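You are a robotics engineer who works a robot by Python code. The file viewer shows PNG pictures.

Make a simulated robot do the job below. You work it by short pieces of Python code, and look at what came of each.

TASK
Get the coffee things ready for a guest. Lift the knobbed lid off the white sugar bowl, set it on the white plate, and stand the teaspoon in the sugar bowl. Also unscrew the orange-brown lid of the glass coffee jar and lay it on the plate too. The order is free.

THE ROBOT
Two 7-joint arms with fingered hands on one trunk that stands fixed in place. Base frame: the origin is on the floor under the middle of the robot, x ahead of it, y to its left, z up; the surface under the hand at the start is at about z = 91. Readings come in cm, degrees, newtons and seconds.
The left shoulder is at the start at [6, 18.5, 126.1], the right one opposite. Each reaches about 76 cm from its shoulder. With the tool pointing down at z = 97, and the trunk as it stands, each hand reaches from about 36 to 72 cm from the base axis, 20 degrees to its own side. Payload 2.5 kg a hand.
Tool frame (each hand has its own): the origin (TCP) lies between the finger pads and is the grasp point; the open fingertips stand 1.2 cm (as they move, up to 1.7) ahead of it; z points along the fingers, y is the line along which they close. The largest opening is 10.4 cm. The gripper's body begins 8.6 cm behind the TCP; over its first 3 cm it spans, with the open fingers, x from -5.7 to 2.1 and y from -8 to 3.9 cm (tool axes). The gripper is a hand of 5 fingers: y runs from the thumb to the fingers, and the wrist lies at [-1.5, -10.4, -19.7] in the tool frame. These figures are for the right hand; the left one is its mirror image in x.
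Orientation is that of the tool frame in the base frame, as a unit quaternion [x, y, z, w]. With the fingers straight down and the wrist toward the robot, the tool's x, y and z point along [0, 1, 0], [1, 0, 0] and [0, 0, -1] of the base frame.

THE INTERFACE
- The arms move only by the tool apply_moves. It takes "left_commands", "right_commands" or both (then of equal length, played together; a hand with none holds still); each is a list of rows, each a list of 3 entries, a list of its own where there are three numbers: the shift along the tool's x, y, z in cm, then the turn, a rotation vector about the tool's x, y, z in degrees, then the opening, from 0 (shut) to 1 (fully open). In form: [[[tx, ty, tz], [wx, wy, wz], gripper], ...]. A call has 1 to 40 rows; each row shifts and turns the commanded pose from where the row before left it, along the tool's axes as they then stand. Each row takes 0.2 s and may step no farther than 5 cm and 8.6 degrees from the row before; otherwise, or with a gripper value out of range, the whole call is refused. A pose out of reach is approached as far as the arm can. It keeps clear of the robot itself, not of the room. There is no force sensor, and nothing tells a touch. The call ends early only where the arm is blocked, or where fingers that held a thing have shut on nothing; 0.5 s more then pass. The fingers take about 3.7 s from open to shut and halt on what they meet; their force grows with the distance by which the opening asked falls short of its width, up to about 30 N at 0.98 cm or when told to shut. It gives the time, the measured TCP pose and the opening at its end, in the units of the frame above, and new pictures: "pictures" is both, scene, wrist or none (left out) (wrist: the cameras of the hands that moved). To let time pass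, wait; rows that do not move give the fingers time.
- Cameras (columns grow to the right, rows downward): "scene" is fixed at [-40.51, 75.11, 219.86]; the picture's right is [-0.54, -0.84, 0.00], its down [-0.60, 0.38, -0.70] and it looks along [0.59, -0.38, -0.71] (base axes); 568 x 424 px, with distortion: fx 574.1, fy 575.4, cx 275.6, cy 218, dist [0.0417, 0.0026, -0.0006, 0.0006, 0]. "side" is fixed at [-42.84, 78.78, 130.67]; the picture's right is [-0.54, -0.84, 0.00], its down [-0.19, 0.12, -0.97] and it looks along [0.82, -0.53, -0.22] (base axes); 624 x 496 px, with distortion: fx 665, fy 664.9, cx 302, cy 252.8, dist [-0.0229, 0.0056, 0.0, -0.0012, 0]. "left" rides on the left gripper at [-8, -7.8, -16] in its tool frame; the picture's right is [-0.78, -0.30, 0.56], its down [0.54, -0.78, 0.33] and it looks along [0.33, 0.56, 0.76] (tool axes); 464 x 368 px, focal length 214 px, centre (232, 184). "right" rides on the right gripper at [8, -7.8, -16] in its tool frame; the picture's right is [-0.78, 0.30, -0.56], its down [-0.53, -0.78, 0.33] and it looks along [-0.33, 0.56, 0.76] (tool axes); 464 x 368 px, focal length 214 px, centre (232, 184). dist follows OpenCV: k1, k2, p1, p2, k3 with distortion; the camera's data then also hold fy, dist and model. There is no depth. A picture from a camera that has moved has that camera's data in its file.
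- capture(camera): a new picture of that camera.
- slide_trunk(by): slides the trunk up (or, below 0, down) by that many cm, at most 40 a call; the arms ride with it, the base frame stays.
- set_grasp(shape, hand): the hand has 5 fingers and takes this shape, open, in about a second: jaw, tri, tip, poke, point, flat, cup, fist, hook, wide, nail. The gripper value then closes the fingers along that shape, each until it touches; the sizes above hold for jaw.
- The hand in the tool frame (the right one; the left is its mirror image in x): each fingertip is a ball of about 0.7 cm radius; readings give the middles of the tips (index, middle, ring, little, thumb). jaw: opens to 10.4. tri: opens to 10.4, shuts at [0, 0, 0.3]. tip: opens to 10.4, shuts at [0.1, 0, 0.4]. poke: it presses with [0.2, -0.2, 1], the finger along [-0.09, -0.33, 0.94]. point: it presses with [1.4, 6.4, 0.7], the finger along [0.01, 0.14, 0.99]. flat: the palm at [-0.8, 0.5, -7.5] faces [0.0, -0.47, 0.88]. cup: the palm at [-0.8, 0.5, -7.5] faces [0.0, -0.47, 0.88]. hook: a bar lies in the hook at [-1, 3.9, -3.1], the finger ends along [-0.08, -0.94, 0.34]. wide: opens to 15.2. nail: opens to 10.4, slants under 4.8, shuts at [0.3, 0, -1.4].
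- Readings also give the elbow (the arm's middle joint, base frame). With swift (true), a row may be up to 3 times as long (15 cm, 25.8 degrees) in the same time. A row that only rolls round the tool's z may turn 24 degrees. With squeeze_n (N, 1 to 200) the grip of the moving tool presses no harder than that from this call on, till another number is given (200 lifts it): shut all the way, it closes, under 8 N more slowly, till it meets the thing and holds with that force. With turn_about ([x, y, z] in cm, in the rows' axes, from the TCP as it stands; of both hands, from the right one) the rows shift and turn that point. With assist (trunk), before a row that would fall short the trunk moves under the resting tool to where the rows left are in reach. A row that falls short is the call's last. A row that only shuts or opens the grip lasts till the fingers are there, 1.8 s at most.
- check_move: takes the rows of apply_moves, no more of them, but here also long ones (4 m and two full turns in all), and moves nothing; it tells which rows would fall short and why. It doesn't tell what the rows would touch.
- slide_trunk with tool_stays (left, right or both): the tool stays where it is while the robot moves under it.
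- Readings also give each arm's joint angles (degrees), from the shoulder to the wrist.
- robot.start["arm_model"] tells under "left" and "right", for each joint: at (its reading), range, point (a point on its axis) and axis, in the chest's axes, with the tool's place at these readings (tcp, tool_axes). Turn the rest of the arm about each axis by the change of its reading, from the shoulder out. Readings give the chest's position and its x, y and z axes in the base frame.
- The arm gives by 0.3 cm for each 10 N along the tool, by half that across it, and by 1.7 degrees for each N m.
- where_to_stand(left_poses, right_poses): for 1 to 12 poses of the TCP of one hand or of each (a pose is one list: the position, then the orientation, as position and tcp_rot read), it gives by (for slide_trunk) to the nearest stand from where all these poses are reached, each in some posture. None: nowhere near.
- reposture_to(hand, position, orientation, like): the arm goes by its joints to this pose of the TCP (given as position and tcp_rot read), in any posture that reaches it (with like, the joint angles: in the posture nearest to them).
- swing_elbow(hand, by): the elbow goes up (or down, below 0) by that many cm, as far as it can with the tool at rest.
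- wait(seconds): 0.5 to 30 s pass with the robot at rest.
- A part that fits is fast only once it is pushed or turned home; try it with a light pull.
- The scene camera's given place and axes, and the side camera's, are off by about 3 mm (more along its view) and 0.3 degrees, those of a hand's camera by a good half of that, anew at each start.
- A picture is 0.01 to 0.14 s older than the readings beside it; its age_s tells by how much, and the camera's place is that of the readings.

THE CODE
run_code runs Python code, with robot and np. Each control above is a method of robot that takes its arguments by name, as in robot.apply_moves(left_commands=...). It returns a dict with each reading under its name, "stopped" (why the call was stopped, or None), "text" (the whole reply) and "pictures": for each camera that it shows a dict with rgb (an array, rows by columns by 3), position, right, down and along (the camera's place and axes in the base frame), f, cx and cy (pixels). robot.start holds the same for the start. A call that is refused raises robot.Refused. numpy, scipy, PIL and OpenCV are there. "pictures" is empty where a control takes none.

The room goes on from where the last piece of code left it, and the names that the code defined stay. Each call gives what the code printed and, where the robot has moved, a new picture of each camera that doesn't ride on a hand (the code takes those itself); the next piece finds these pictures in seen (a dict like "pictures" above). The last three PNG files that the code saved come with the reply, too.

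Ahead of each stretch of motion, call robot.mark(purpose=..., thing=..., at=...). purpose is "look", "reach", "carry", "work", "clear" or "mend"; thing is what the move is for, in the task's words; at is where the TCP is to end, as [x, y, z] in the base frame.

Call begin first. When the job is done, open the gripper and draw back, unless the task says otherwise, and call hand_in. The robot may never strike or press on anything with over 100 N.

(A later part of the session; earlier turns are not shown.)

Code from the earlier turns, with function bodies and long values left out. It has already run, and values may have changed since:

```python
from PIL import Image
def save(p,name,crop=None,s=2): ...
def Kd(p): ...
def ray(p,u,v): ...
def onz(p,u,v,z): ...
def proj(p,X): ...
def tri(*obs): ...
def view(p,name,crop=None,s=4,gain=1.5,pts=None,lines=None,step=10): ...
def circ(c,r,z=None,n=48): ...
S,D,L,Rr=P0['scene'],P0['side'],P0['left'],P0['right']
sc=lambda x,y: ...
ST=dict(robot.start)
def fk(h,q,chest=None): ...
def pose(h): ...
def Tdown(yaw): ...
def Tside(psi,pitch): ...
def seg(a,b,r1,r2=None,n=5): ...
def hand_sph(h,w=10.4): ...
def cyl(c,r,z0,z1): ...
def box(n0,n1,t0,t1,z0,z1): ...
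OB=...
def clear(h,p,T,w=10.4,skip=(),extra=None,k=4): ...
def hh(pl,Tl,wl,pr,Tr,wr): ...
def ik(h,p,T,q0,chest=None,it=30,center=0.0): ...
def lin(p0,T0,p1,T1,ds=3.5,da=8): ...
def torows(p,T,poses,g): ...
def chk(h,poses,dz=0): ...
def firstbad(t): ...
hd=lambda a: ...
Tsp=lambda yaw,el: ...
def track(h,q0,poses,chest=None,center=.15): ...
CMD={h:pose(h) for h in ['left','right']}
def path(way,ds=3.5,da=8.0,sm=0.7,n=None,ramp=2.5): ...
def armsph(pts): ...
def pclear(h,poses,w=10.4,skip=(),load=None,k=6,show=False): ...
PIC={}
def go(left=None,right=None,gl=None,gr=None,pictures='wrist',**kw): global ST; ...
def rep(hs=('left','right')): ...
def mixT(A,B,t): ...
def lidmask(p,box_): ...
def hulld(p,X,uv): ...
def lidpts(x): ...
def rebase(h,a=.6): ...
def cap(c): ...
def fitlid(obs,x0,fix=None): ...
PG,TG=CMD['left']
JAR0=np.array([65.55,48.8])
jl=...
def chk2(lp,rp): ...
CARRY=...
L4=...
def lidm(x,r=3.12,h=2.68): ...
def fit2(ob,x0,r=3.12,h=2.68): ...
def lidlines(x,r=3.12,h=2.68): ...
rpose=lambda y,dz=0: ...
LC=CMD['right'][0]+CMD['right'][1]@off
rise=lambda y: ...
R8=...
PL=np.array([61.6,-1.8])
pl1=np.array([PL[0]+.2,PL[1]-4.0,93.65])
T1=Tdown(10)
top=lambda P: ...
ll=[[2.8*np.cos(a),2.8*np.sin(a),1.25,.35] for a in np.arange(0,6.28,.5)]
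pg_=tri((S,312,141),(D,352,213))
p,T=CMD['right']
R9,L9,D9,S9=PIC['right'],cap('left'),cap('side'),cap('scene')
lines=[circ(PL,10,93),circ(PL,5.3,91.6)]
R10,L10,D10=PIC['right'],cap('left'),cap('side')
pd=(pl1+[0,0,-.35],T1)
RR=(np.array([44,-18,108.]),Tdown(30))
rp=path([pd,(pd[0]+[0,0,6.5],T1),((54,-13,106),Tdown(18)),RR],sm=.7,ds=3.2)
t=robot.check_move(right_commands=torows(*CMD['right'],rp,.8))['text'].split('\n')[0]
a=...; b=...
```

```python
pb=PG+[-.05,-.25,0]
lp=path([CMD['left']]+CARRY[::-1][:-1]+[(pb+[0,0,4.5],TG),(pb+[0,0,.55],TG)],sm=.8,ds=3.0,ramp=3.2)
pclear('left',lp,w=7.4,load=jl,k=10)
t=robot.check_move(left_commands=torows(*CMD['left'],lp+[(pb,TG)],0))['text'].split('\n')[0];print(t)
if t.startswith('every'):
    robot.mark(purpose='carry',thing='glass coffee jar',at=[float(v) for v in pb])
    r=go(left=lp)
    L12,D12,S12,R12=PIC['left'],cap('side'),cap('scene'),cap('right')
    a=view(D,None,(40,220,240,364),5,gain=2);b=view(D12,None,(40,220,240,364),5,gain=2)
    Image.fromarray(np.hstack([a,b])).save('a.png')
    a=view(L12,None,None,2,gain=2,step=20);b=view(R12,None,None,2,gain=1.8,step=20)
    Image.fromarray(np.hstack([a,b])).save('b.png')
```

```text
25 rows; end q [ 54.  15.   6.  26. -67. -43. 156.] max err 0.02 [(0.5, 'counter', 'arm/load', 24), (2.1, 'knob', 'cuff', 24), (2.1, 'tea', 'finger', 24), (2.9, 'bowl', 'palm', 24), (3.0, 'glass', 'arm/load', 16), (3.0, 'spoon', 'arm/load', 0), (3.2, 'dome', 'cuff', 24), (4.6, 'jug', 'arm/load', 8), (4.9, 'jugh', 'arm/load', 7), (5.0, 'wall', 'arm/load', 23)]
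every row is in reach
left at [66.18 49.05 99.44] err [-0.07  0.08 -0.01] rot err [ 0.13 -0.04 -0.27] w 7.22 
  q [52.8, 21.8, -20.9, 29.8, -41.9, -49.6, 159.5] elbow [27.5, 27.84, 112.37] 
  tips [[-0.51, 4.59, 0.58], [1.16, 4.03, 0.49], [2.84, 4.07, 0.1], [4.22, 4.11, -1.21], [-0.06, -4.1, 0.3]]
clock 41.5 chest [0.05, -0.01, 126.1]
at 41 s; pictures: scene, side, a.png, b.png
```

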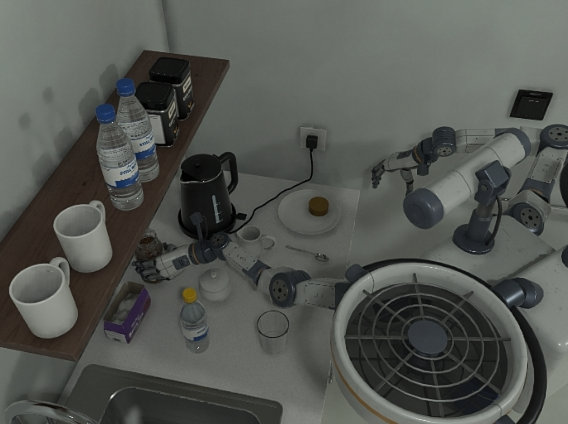

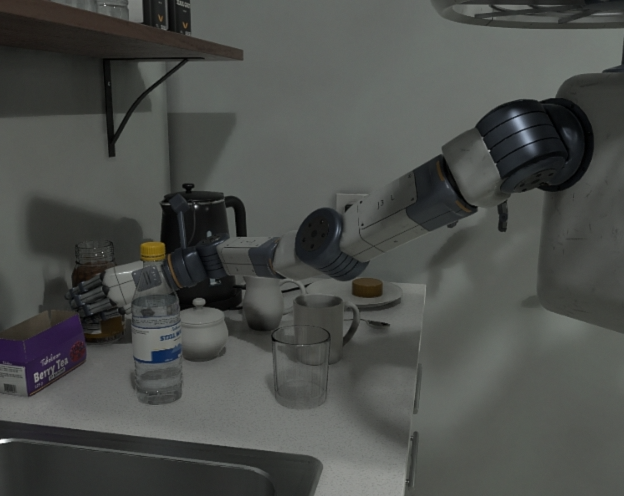

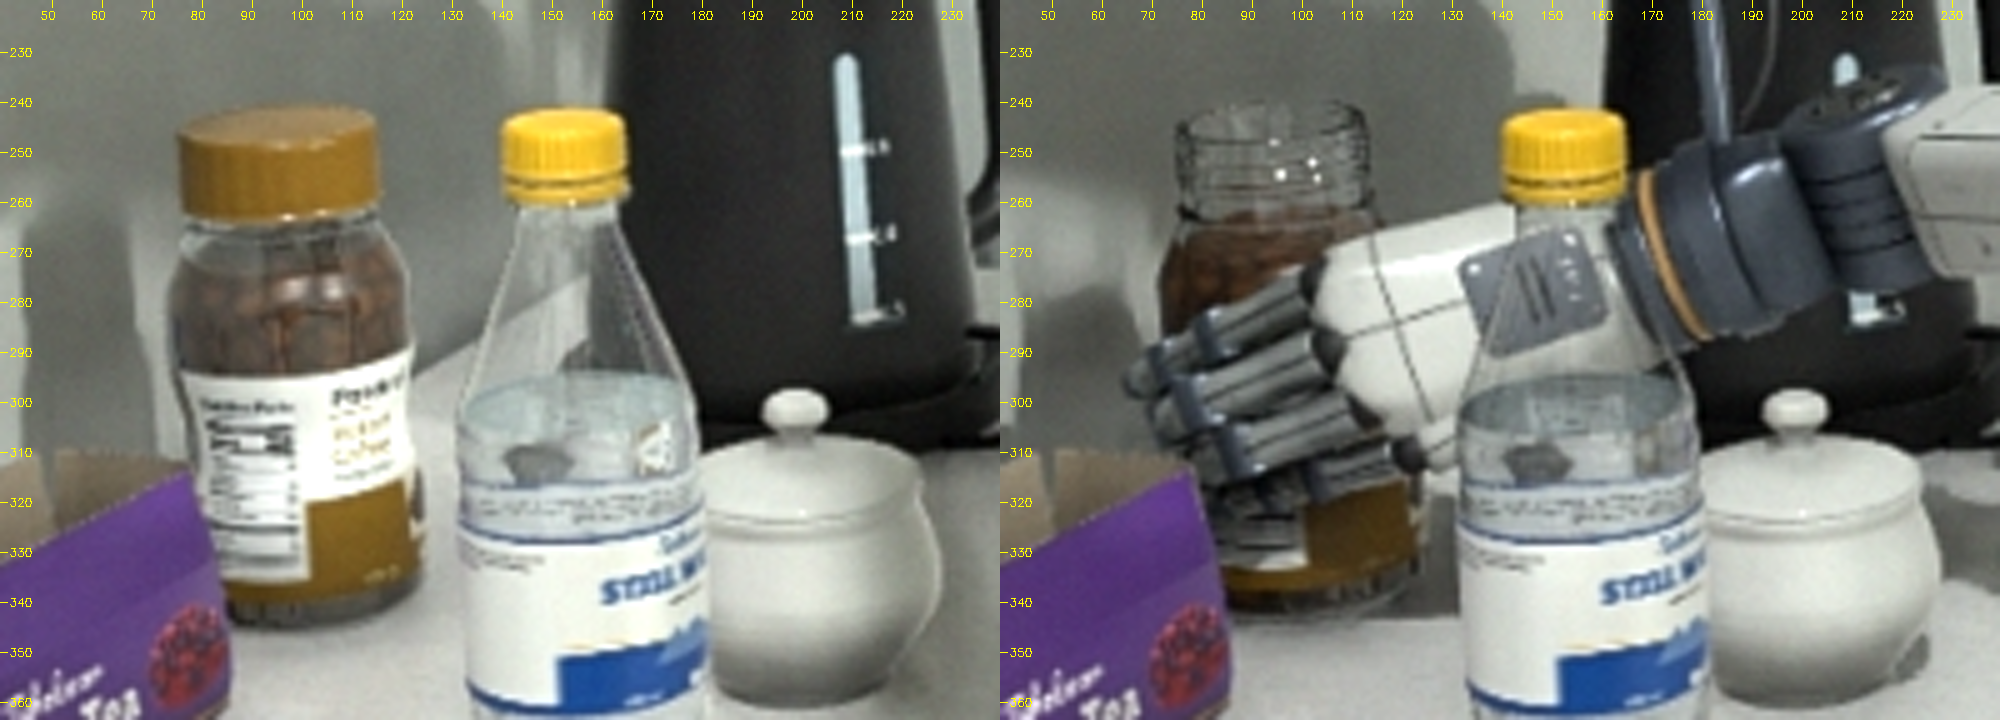

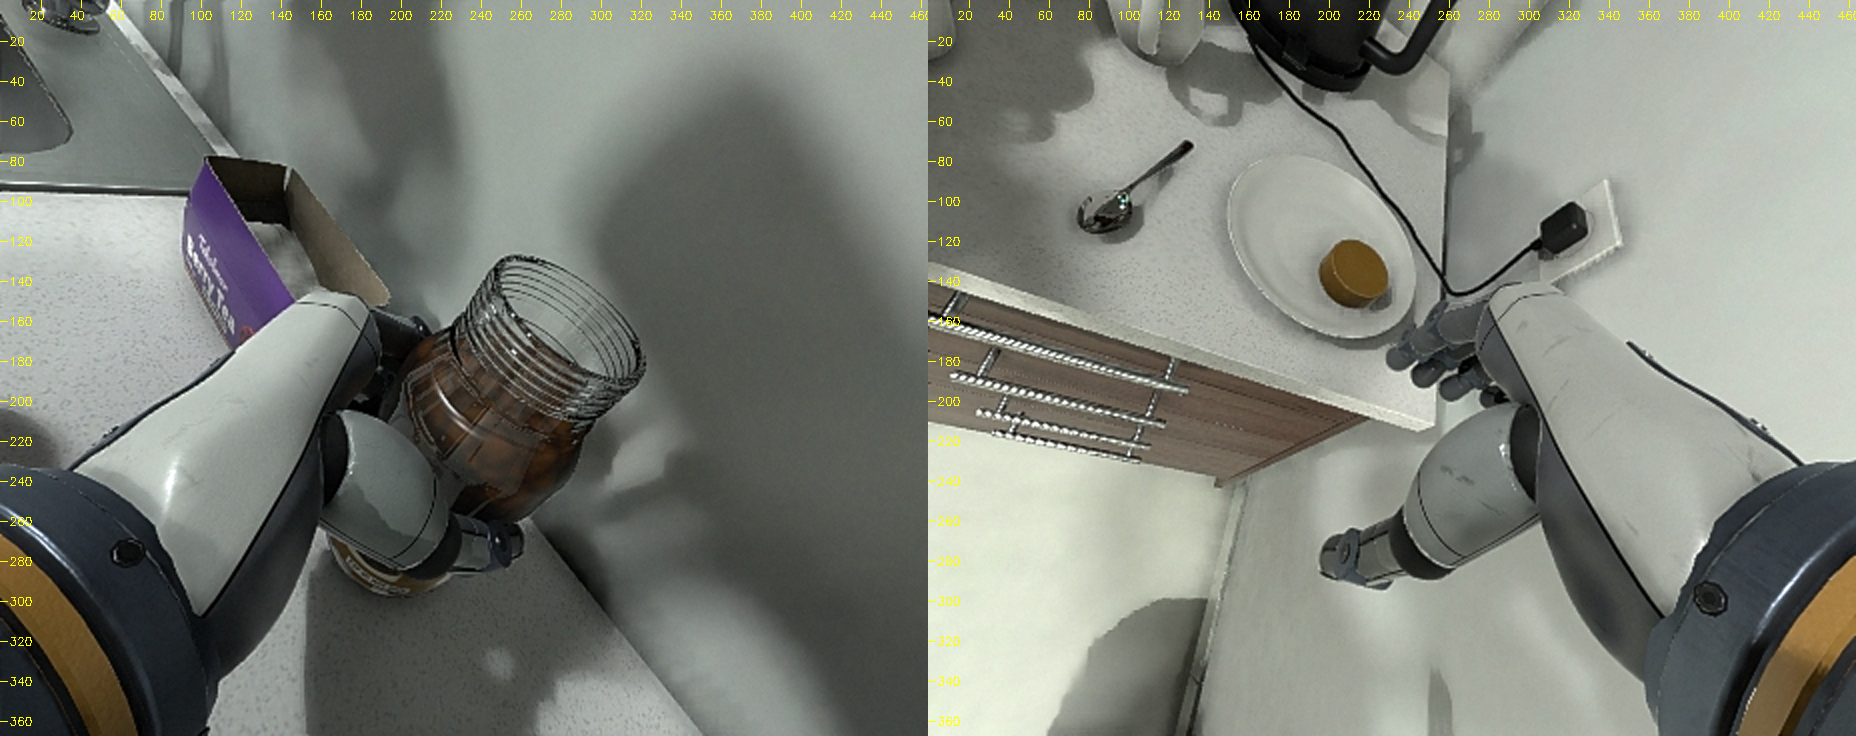

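```python
r=go(left=[(pb+[0,0,.25],TG),(pb+[0,0,.05],TG)])
D13=cap('side')
a=view(D,None,(60,280,160,360),8,gain=2);b=view(D13,None,(60,280,160,360),8,gain=2)
Image.fromarray(np.hstack([a,b])).save('a.png')
KN=np.array([50.1,37.75,100.0])
ln=[circ(KN,1.0),circ(KN,3.85,97.4)]
a=view(L4,None,(60,25,130,95),9,gain=2,lines=ln);b=view(R8,None,(165,30,235,100),9,gain=2,lines=ln);c=view(L,None,(255,155,325,225),9,gain=2,lines=ln)
Image.fromarray(np.hstack([a,b,c])).save('b.png')
```

```text
left at [66.22 48.99 99.07] err [-0.03  0.02  0.12] rot err [ 0.21  0.08 -0.2 ] w 7.23 
  q [54.0, 21.2, -21.6, 26.6, -43.1, -48.4, 161.4] elbow [27.94, 27.65, 112.33] 
  tips [[-0.56, 4.67, 0.56], [1.16, 4.03, 0.49], [2.84, 4.07, 0.1], [4.22, 4.11, -1.21], [-0.06, -4.1, 0.3]]
clock 42.2 chest [0.02, -0.03, 126.1]
at 42 s; pictures: scene, side, a.png, b.png
```

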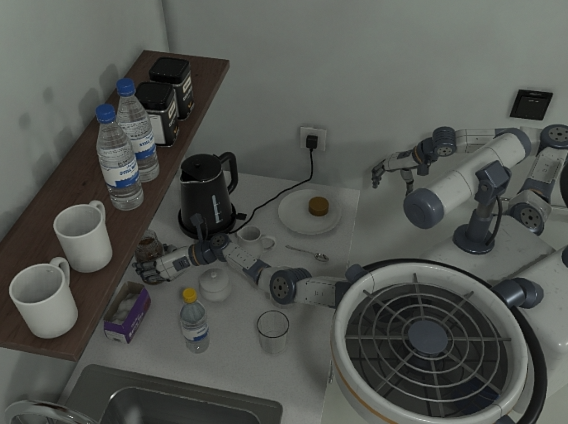

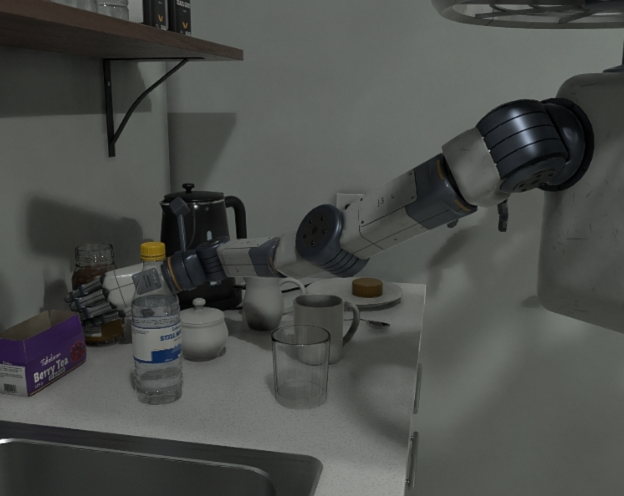

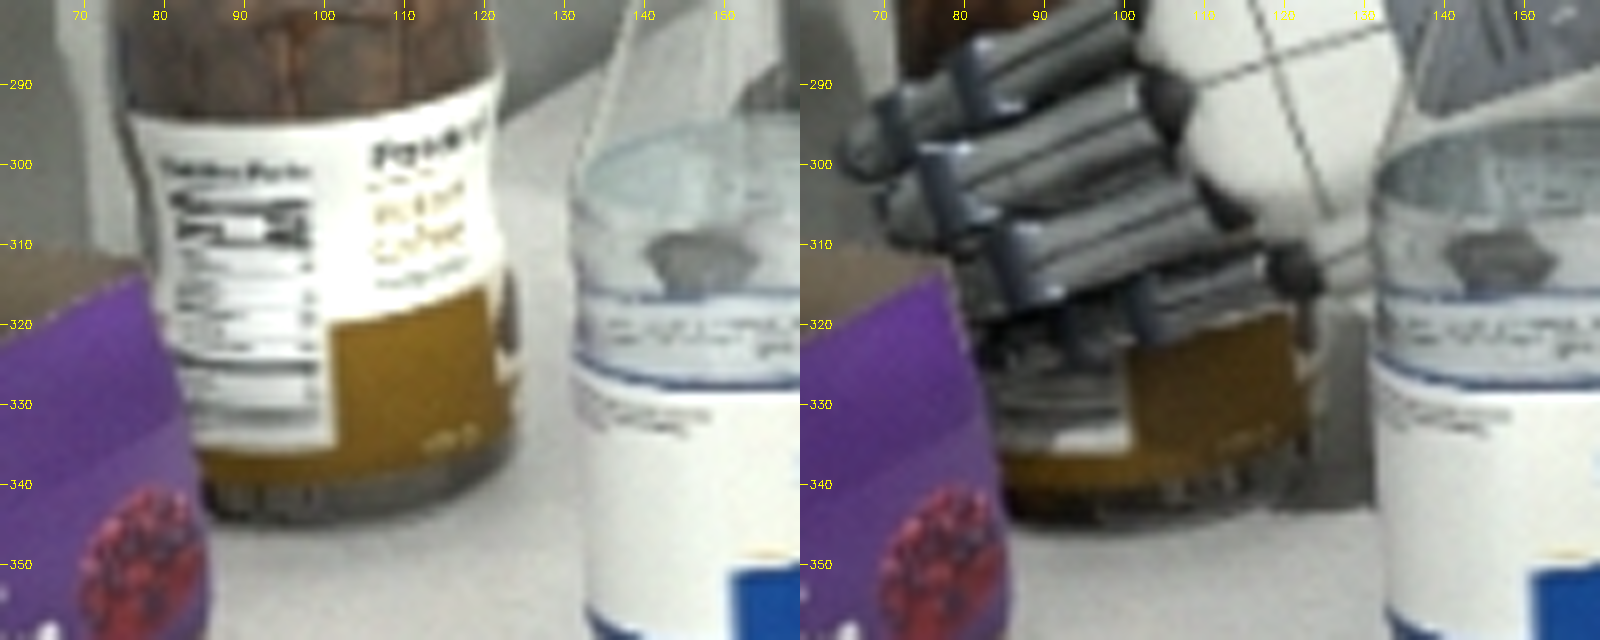

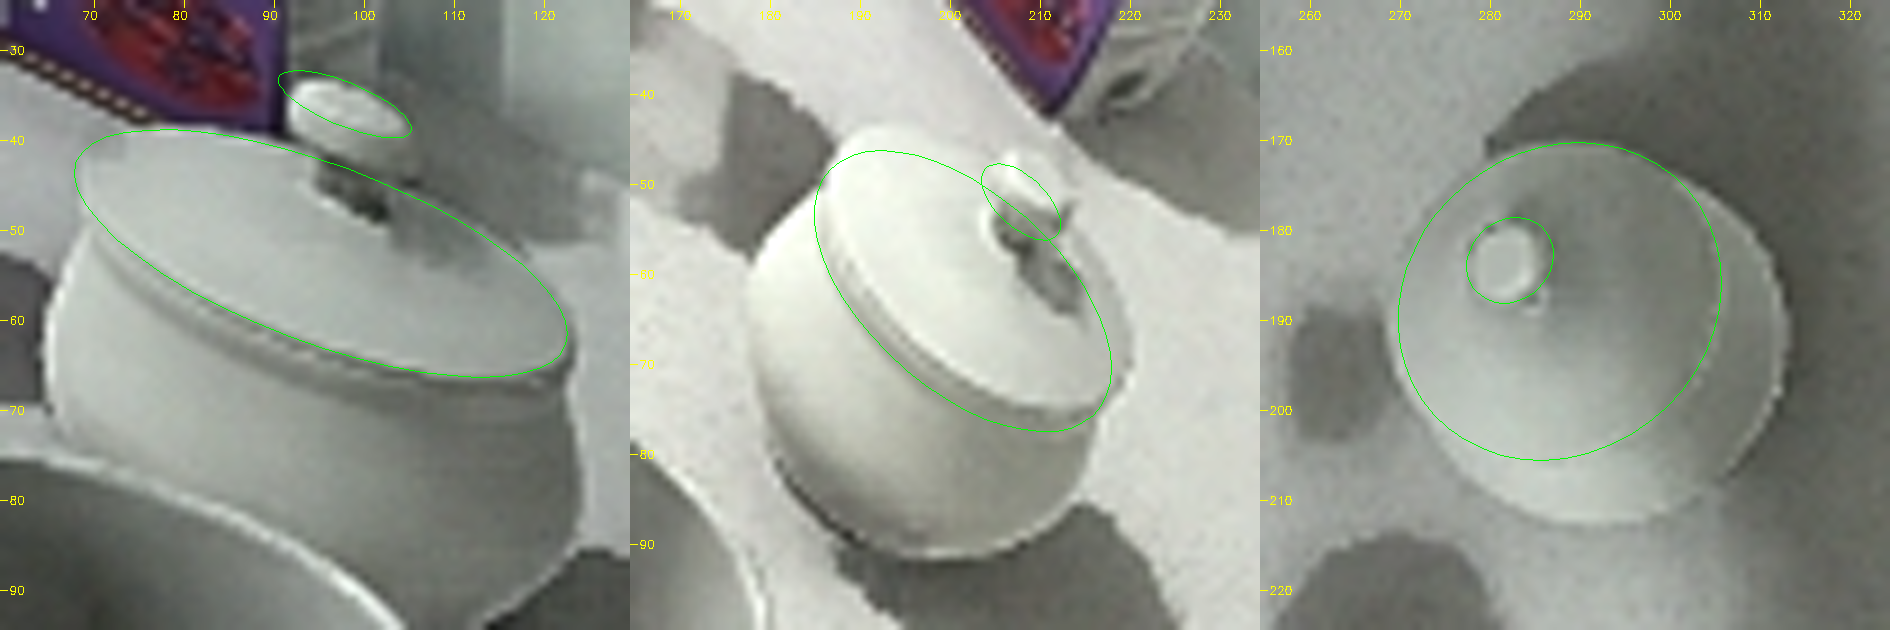

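```python
OB['jar']=cyl(JAR0,3.85,91,103.5);OB['jarlid']=cyl(JAR0,3.0,91,107.3)
KN=np.array([50.1,37.8,99.85]);TK=Tdown(-5)
koff=np.array([.15,0,.3])
pk=KN-TK@koff
p0=CMD['left'][0]
way=[CMD['left'],(p0-1.8*hd(20)+[0,0,4.5],TG),(p0-6.5*hd(20)+[0,0,11.5],mixT(TG,TK,.06)),((54,40.5,110.5),mixT(TG,TK,.55)),(pk+[0,0,5],TK)]
lp=path(way,sm=.8,ds=2.8,da=8.3)
pclear('left',lp,w=9.5,k=8);print([np.round(x[0],1).tolist() for x in lp])
pclear('left',lp[6:],w=9.5,k=8)
t=robot.check_move(left_commands=torows(*CMD['left'],lp+[(pk,TK)],.9))['text'].split('\n')[0];print(t)
```

```text
21 rows; end q [ 37.  64. -21.  91.  66. -71.   5.] max err 0.02 [(0.8, 'jar', 'finger', 0), (1.0, 'tea', 'finger', 0), (1.7, 'jarlid', 'finger', 0), (1.9, 'glass', 'arm/load', 4), (2.2, 'knob', 'cuff', 0), (3.1, 'bowl', 'palm', 0), (3.6, 'dome', 'palm', 0), (5.0, 'counter', 'finger', 0)]
[[65.9, 48.8, 99.9], [65.1, 48.5, 101.9], [63.9, 48.1, 104.3], [62.6, 47.6, 106.6], [61.1, 47.1, 108.7], [59.7, 46.2, 110.2], [58.8, 45.4, 110.4], [58.0, 44.6, 110.5], [57.2, 43.8, 110.5], [56.4, 42.9, 110.5], [55.6, 42.1, 110.5], [54.8, 41.4, 110.5], [54.1, 40.7, 110.3], [53.5, 40.1, 109.7], [52.9, 39.7, 109.0], [52.4, 39.3, 108.3], [51.8, 38.9, 107.5], [51.3, 38.5, 106.8], [50.7, 38.1, 106.0], [50.3, 37.8, 105.4], [50.1, 37.7, 105.2]]
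15 rows; end q [ 41.  68. -28.  91.  69. -68.   6.] max err 0.01 [(4.8, 'jarlid', 'finger', 0), (5.2, 'knob', 'thumb', 10), (5.5, 'bottletop', 'palm', 4), (5.9, 'glass', 'arm/load', 0), (6.2, 'dome', 'finger', 14), (6.6, 'bowl', 'finger', 14), (6.8, 'jar', 'finger', 0), (7.4, 'bottle', 'palm', 0)]
every row is in reach
at 42 s; pictures: scene, side
```

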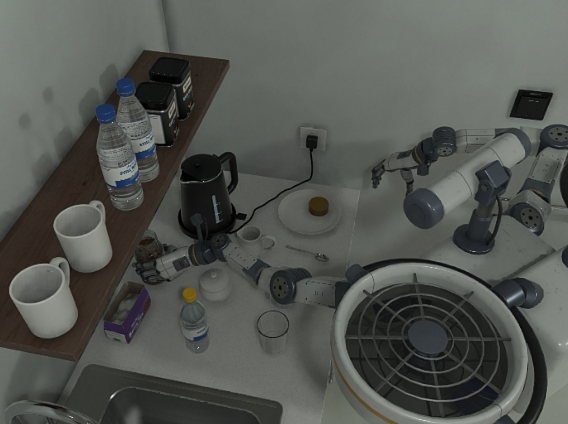

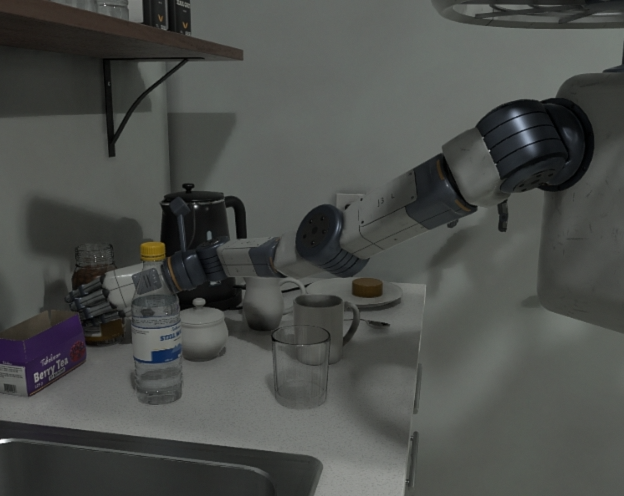

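```python
robot.mark(purpose='clear',thing='glass coffee jar',at=[float(v) for v in lp[5][0]])
r=go(left=[CMD['left']],gl=.915,pictures=None)
assert ST['left_grip_width']>9.1
r=go(left=lp[:6],pictures=None)
assert not r['stopped']
robot.mark(purpose='reach',thing='knobbed lid of the sugar bowl',at=[float(v) for v in pk])
r=go(left=lp[6:],gl=[.915,.85,.78,.71,.64,.57,.5,.45])
L14,D14,S14=PIC['left'],cap('side'),cap('scene')
ln=[circ(KN,1.0),circ(KN,3.85,97.3)]
view(L14,'a.png',None,2.5,gain=1.8,lines=ln,step=20)
a=view(L14,None,(215,170,315,270),8,gain=1.8,lines=ln);b=view(D14,None,(50,220,250,380),5,gain=2)
Image.fromarray(np.hstack([a,b])).save('b.png')
```

```text
left at [66.21 49.   98.99] err [-0.04  0.03  0.04] rot err [-0.01  0.2  -0.32] w 9.46 
  q [54.4, 21.0, -21.8, 25.5, -43.4, -48.0, 162.0] elbow [27.93, 27.35, 112.55] 
  tips [[-0.7, 5.48, 0.37], [1.13, 5.5, 0.46], [2.81, 5.55, -0.07], [4.29, 5.29, -1.6], [-0.07, -5.6, 0.21]]
clock 43.5 chest [-0.0, 0.04, 126.01]
left at [ 59.67  46.24 110.2 ] err [-0.01  0.05 -0.03] rot err [ 0.13  0.27 -0.04] w 9.39 
  q [32.7, 37.6, -12.4, 87.5, -17.5, -73.0, 122.9] elbow [19.33, 34.49, 108.85] 
  tips [[-0.59, 5.38, 0.35], [1.1, 5.33, 0.36], [2.81, 5.55, -0.07], [4.19, 5.11, -1.65], [0.02, -5.55, 0.35]]
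clock 45.3 chest [-0.01, -0.04, 126.17]
left at [ 49.95  37.66 105.15] err [-0.14  0.01  0.  ] rot err [-0.15  0.17  0.06] w 4.69 
  q [40.6, 67.7, -27.8, 90.5, 69.0, -67.9, 6.4] elbow [14.83, 43.24, 119.14] 
  tips [[-0.57, 3.04, 0.42], [1.17, 3.02, 0.31], [2.69, 3.17, 0.1], [4.35, 3.24, -1.18], [0.02, -3.12, 0.23]]
clock 48.8 chest [-0.02, -0.04, 126.18]
at 49 s; pictures: scene, side, a.png, b.png
```

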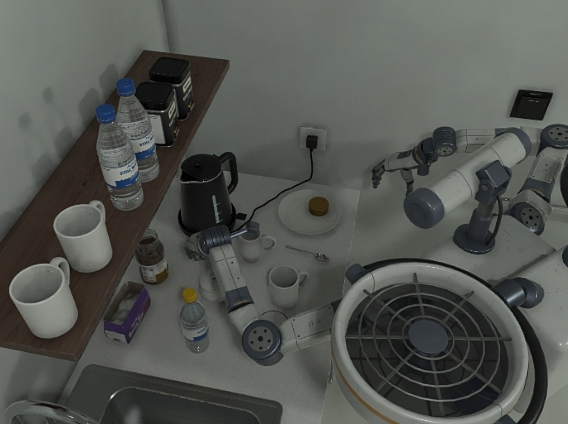

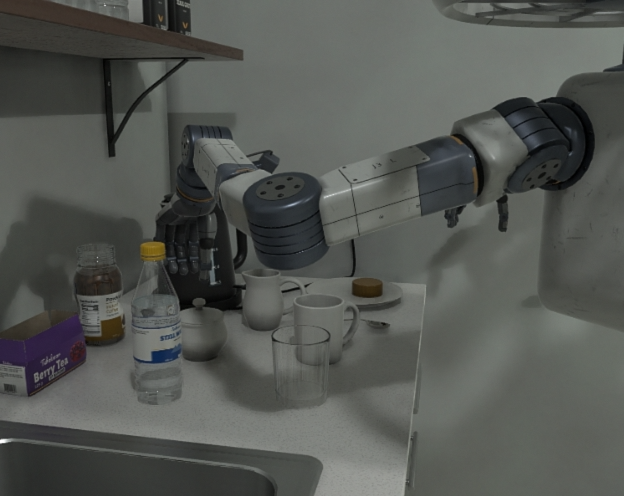

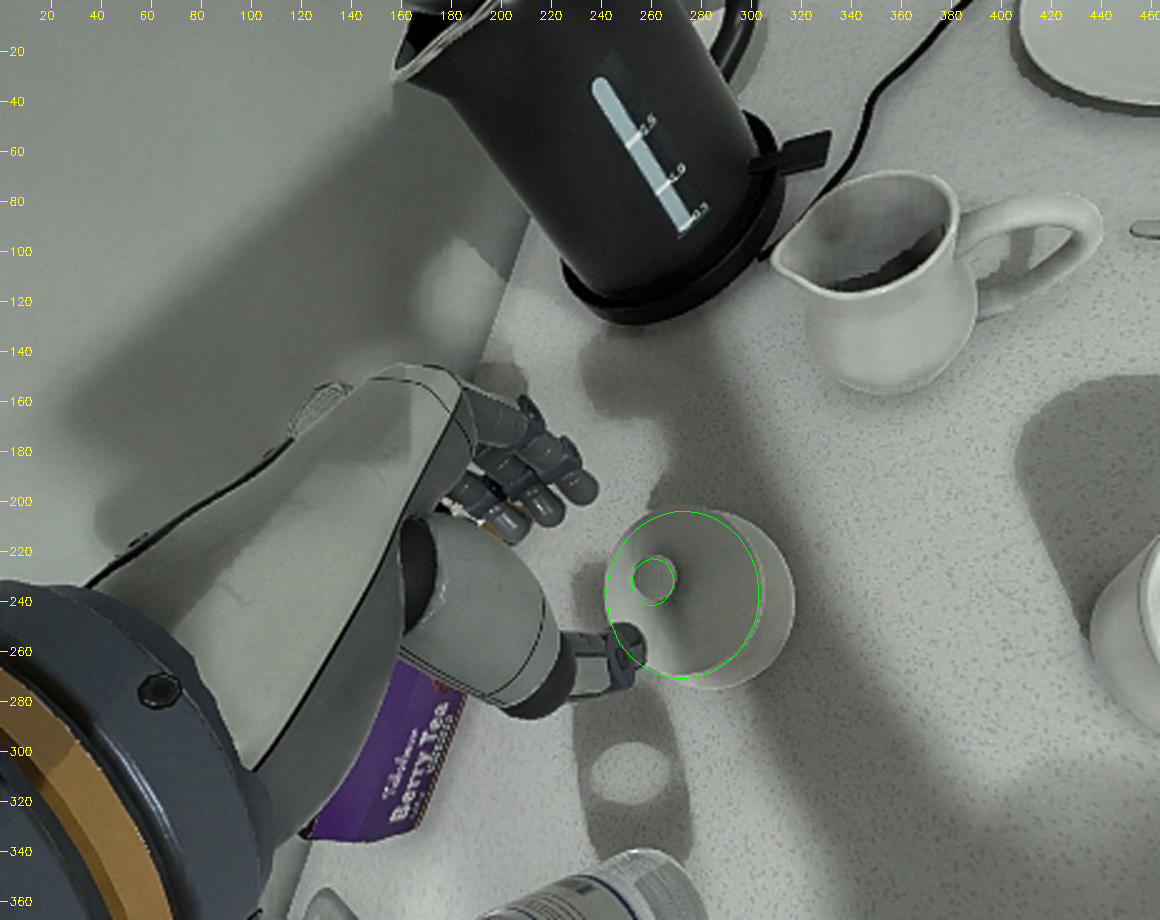

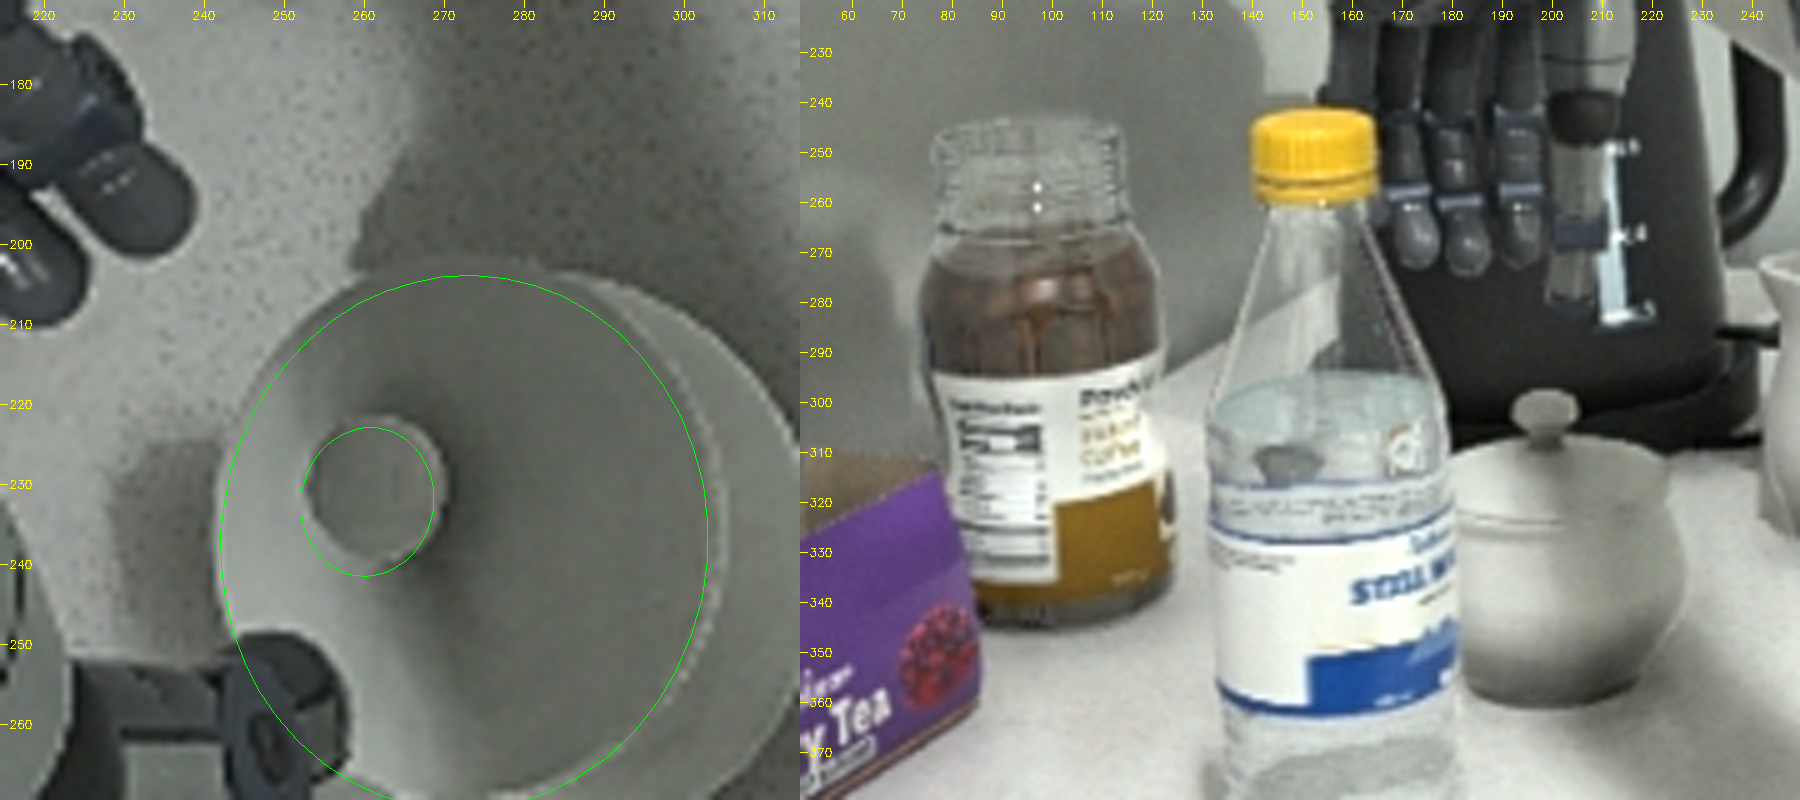

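```python
k1=tri((L14,261.5,230.6),(L4,98.3,38.5),(L,281.7,183.5));k2=tri((L14,261.5,230.6),(L4,98.3,38.5),(D,198.7,301.3),(R8,209,51));print(k1,k2)
KN=onz(L14,261.5,230.6,99.9);print(KN)
pk=KN-TK@np.array([.2,0,.22])
lp=path([CMD['left'],(pk,TK)],ds=1.8)
robot.mark(purpose='reach',thing='knobbed lid of the sugar bowl',at=[float(v) for v in pk])
r=go(left=lp,gl=.36)
L15,D15=PIC['left'],cap('side')
ln=[circ(KN,1.0),circ(KN,3.9,97.3)]
p,T=pose('left');tips=np.array(ST['left_fingertips'])@T.T+p
a=view(L15,None,(190,170,300,280),7,gain=2,lines=ln,pts=tips);b=view(D15,None,(160,260,237,337),10,gain=2)
Image.fromarray(np.hstack([a,b])).save('b.png')
```

```text
(array([50.27, 37.81, 99.61]), [0.13, 0.04, 0.12]) (array([50.2 , 37.73, 99.91]), [0.16, 0.24, 0.07, 0.31])
[50.13 37.57 99.9 ]
left at [50.   37.35 99.82] err [-0.12 -0.02 -0.3 ] rot err [-0.15  0.17  0.06] w 3.55 
  q [33.9, 66.3, -29.1, 89.4, 66.4, -59.9, 6.8] elbow [14.11, 42.71, 117.65] 
  tips [[-0.61, 2.48, 0.41], [1.1, 2.62, 0.41], [2.74, 2.7, -0.01], [4.3, 2.8, -1.2], [-0.01, -2.6, 0.25]]
clock 50.3 chest [-0.02, -0.04, 126.18]
at 50 s; pictures: scene, side, b.png
```

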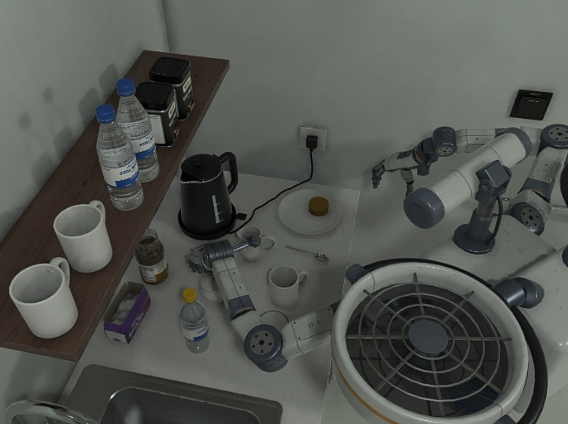

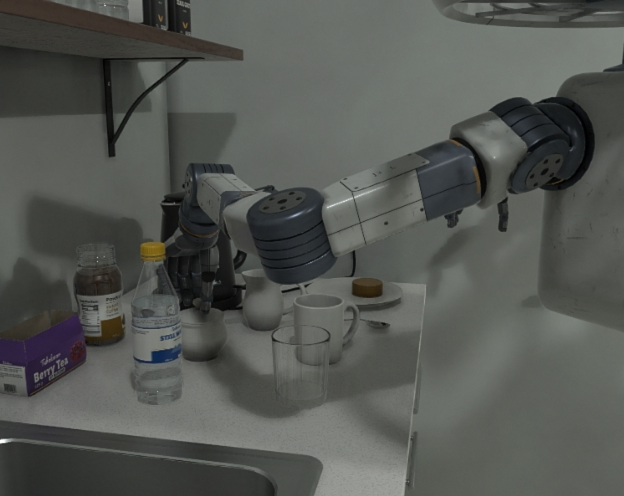

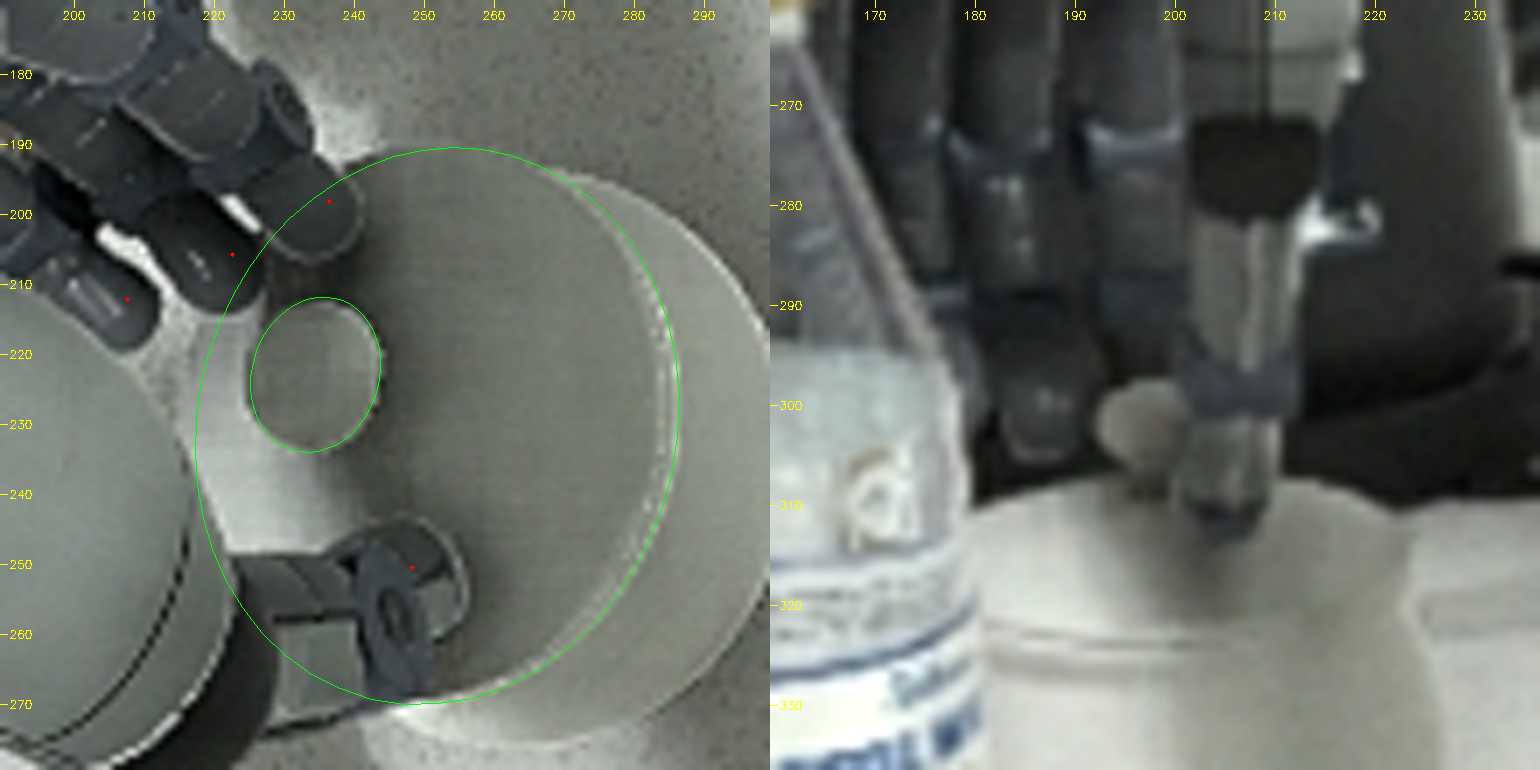

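```python
r=go(left=[CMD['left']],gl=0,squeeze_n=12)
print(fk('left',ST['left_joint angles'])[0])
L16,D16=PIC['left'],cap('side')
p,T=pose('left');tips=np.array(ST['left_fingertips'])@T.T+p
a=view(L16,None,(190,170,300,280),7,gain=2,lines=ln,pts=tips);b=view(D16,None,(160,260,237,337),10,gain=2)
Image.fromarray(np.hstack([a,b])).save('b.png')
JL=fit2([(R12,lidmask(R12,(190,112,236,160)))],[61.8,-5.8,94,0,0]);print(JL)
```

```text
left at [50.05 37.53 99.98] err [-0.07  0.16 -0.14] rot err [-0.08  0.08  0.06] w 1.16 
  q [34.0, 66.3, -29.0, 89.3, 66.4, -59.9, 6.8] elbow [14.11, 42.71, 117.65] 
  tips [[-0.64, 1.33, 0.38], [1.04, 1.11, 0.34], [2.63, 0.64, -0.01], [4.3, 0.82, -1.18], [-0.03, -1.52, 0.25]]
clock 52.0 chest [-0.01, -0.04, 126.18]
[ 50.08  37.42 100.08]
(array([62.97, -4.87, 93.29,  0.4 , -1.77]), np.float64(0.4))
at 52 s; pictures: scene, side, b.png
```

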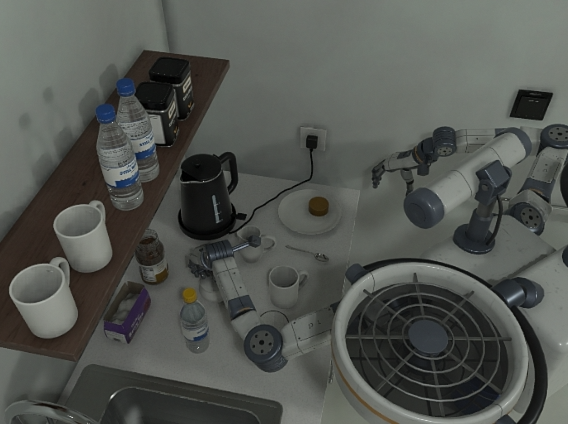

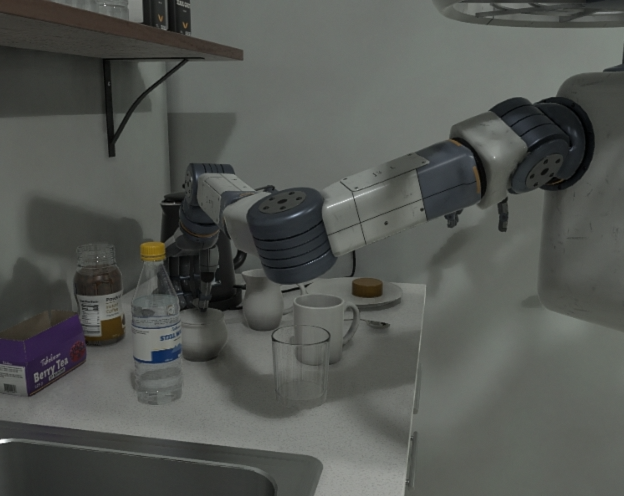

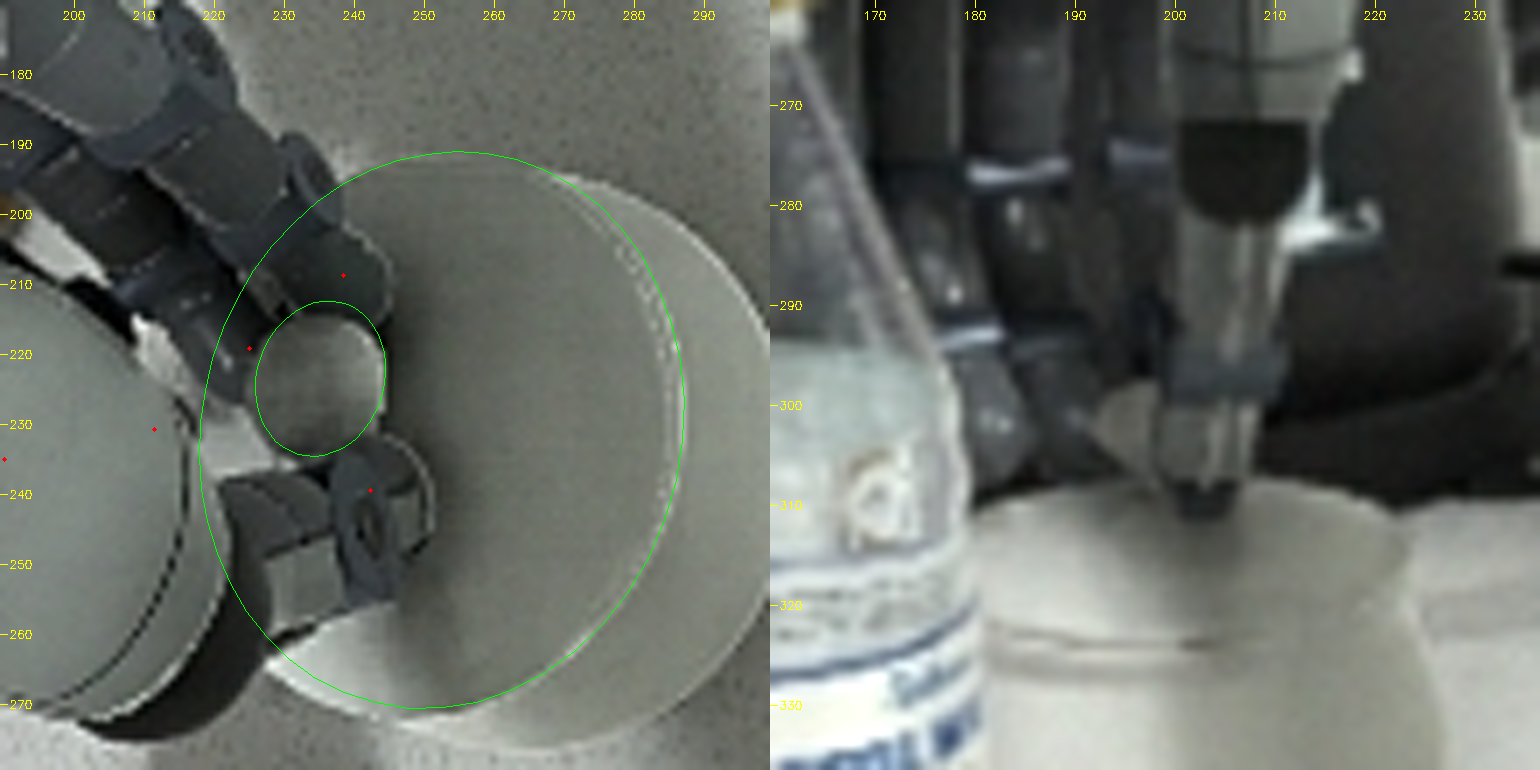

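```python
pl2=np.array([61.4,2.1,95.3]);T2=Tdown(-35)
robot.mark(purpose='carry',thing='knobbed lid of the sugar bowl',at=[float(v) for v in pl2])
p,T=CMD['left']
lp=path([(p,T),(p+[0,0,4],T),(p+[.5,-1.5,7.5],Tdown(-6))],ds=2.2,sm=.5)
r=go(left=lp)
L17,D17,S17=PIC['left'],cap('side'),cap('scene')
SB=np.array([50.15,37.7])
ln=[circ(SB,3.8,97.1),circ(SB,3.4,97.1)]
a=view(L17,None,(200,170,340,310),6,gain=2,lines=ln);b=view(D17,None,(140,230,280,370),6,gain=2)
Image.fromarray(np.hstack([a,b])).save('b.png')
```

```text
left at [ 50.52  35.99 107.65] err [-0.1   0.12  0.03] rot err [-0.08  0.09  0.25] w 1.14 
  q [46.1, 64.9, -28.0, 91.7, 67.3, -73.9, 8.0] elbow [16.41, 42.62, 118.92] 
  tips [[-0.61, 1.29, 0.29], [1.04, 1.11, 0.34], [2.63, 0.64, -0.01], [4.3, 0.82, -1.18], [0.02, -1.52, 0.26]]
clock 53.6 chest [-0.02, -0.03, 126.18]
at 54 s; pictures: scene, side, b.png
```

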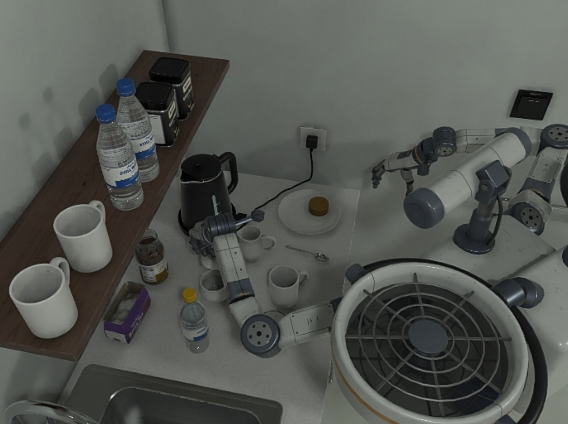

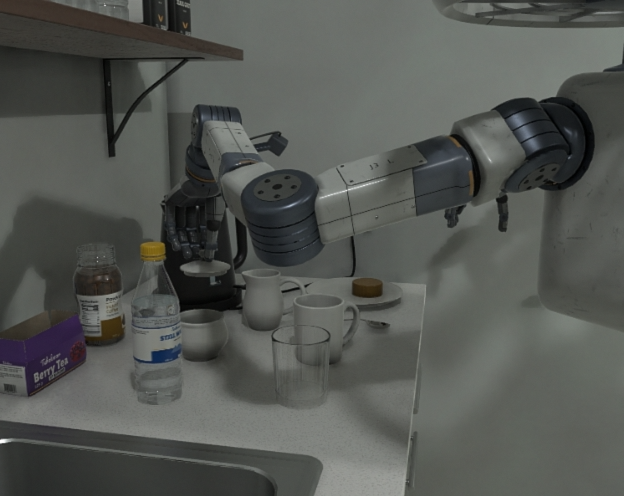

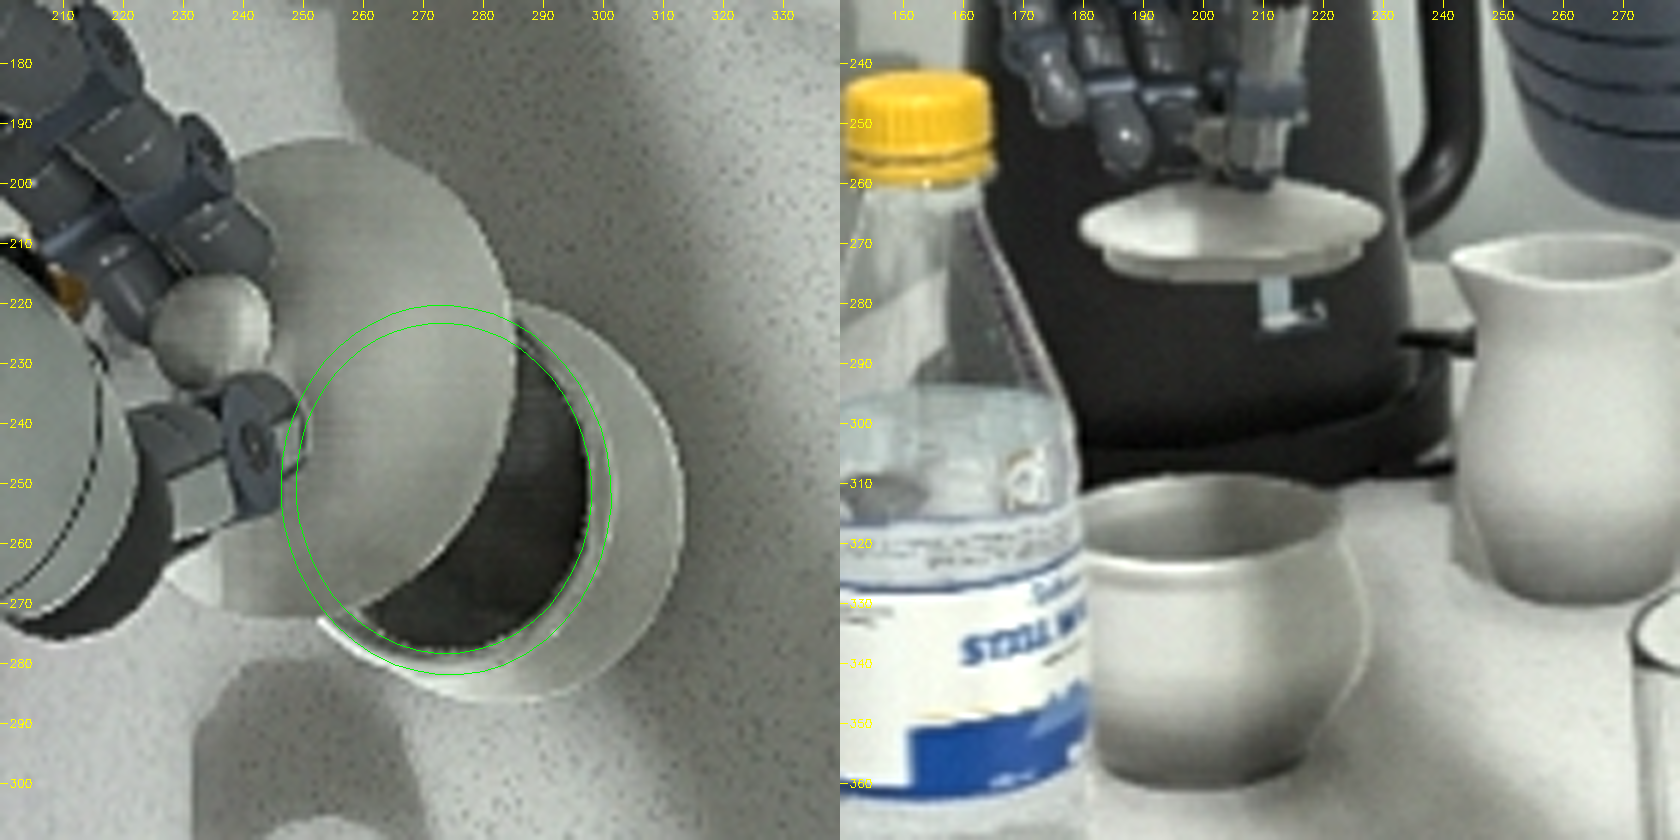

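```python
for k in ['knob','dome']: OB.pop(k,None)
OB['bowl']=cyl(SB,4.5,91,97.2);OB['plate']=cyl(PL,10,91,91.5);OB['jlid']=cyl((61.85,-5.75),3.15,91,94.2)
pl2=np.array([61.3,1.95,95.2])
p,T=CMD['left']
lp=path([(p,T),((55,23,109),Tdown(-16)),((59.8,7,105.5),Tdown(-31)),(pl2+[0,0,4.5],T2),(pl2+[0,0,.6],T2)],ds=3,sm=.8,ramp=3.2)
sl=[[.2+3.6*np.cos(a),3.6*np.sin(a),3.3,.45] for a in np.arange(0,6.28,.5)]
pclear('left',lp,w=2,load=sl,k=8)
print([float(hh(*a,2,*CMD['right'],8.3)[0]) for a in lp])
t=robot.check_move(left_commands=torows(*CMD['left'],lp,0))['text'].split('\n')[0];print(t)
if t.startswith('every'):
    r=go(left=lp)
    L18,D18,S18,R18=PIC['left'],cap('side'),cap('scene'),cap('right')
    view(L18,'a.png',None,2.5,gain=1.8,step=20,lines=[circ(PL,10,93)])
    a=view(D18,None,(290,240,410,330),8,gain=2);b=view(R18,None,(140,60,260,180),6,gain=1.8)
    Image.fromarray(np.hstack([a,b])).save('b.png')
    a=view(S18,None,(190,260,240,310),14,gain=2.2);b=view(L17,None,(240,215,310,285),10,gain=6)
    Image.fromarray(np.hstack([a,b])).save('c.png')
```

```text
17 rows; end q [ 65.  10. -59.  50.  57. -55.  -3.] max err 0.0 [(0.6, 'plate', 'arm/load', 16), (0.7, 'jlid', 'arm/load', 15), (1.1, 'counter', 'arm/load', 16), (2.5, 'jug', 'arm/load', 8), (3.2, 'jugh', 'arm/load', 9), (6.8, 'bowl', 'arm/load', 0), (7.9, 'kettle', 'finger', 6), (8.6, 'mug', 'arm/load', 3)]
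[39.2, 37.9, 35.9, 33.9, 31.9, 29.9, 28.1, 26.3, 24.4, 22.1, 19.9, 17.6, 15.3, 13.2, 11.8, 11.4, 11.3]
every row is in reach
left at [61.37  2.07 95.59] err [ 0.07  0.12 -0.21] rot err [-0.05 -0.15  0.18] w 1.12 
  q [60.9, 8.4, -49.6, 51.0, 49.3, -58.5, -6.0] elbow [30.17, 21.11, 114.22] 
  tips [[-0.61, 1.29, 0.29], [1.04, 1.11, 0.34], [2.63, 0.64, -0.01], [4.3, 0.82, -1.18], [0.02, -1.52, 0.26]]
clock 57.4 chest [-0.01, -0.04, 126.18]
at 57 s; pictures: scene, side, a.png, b.png, c.png
```

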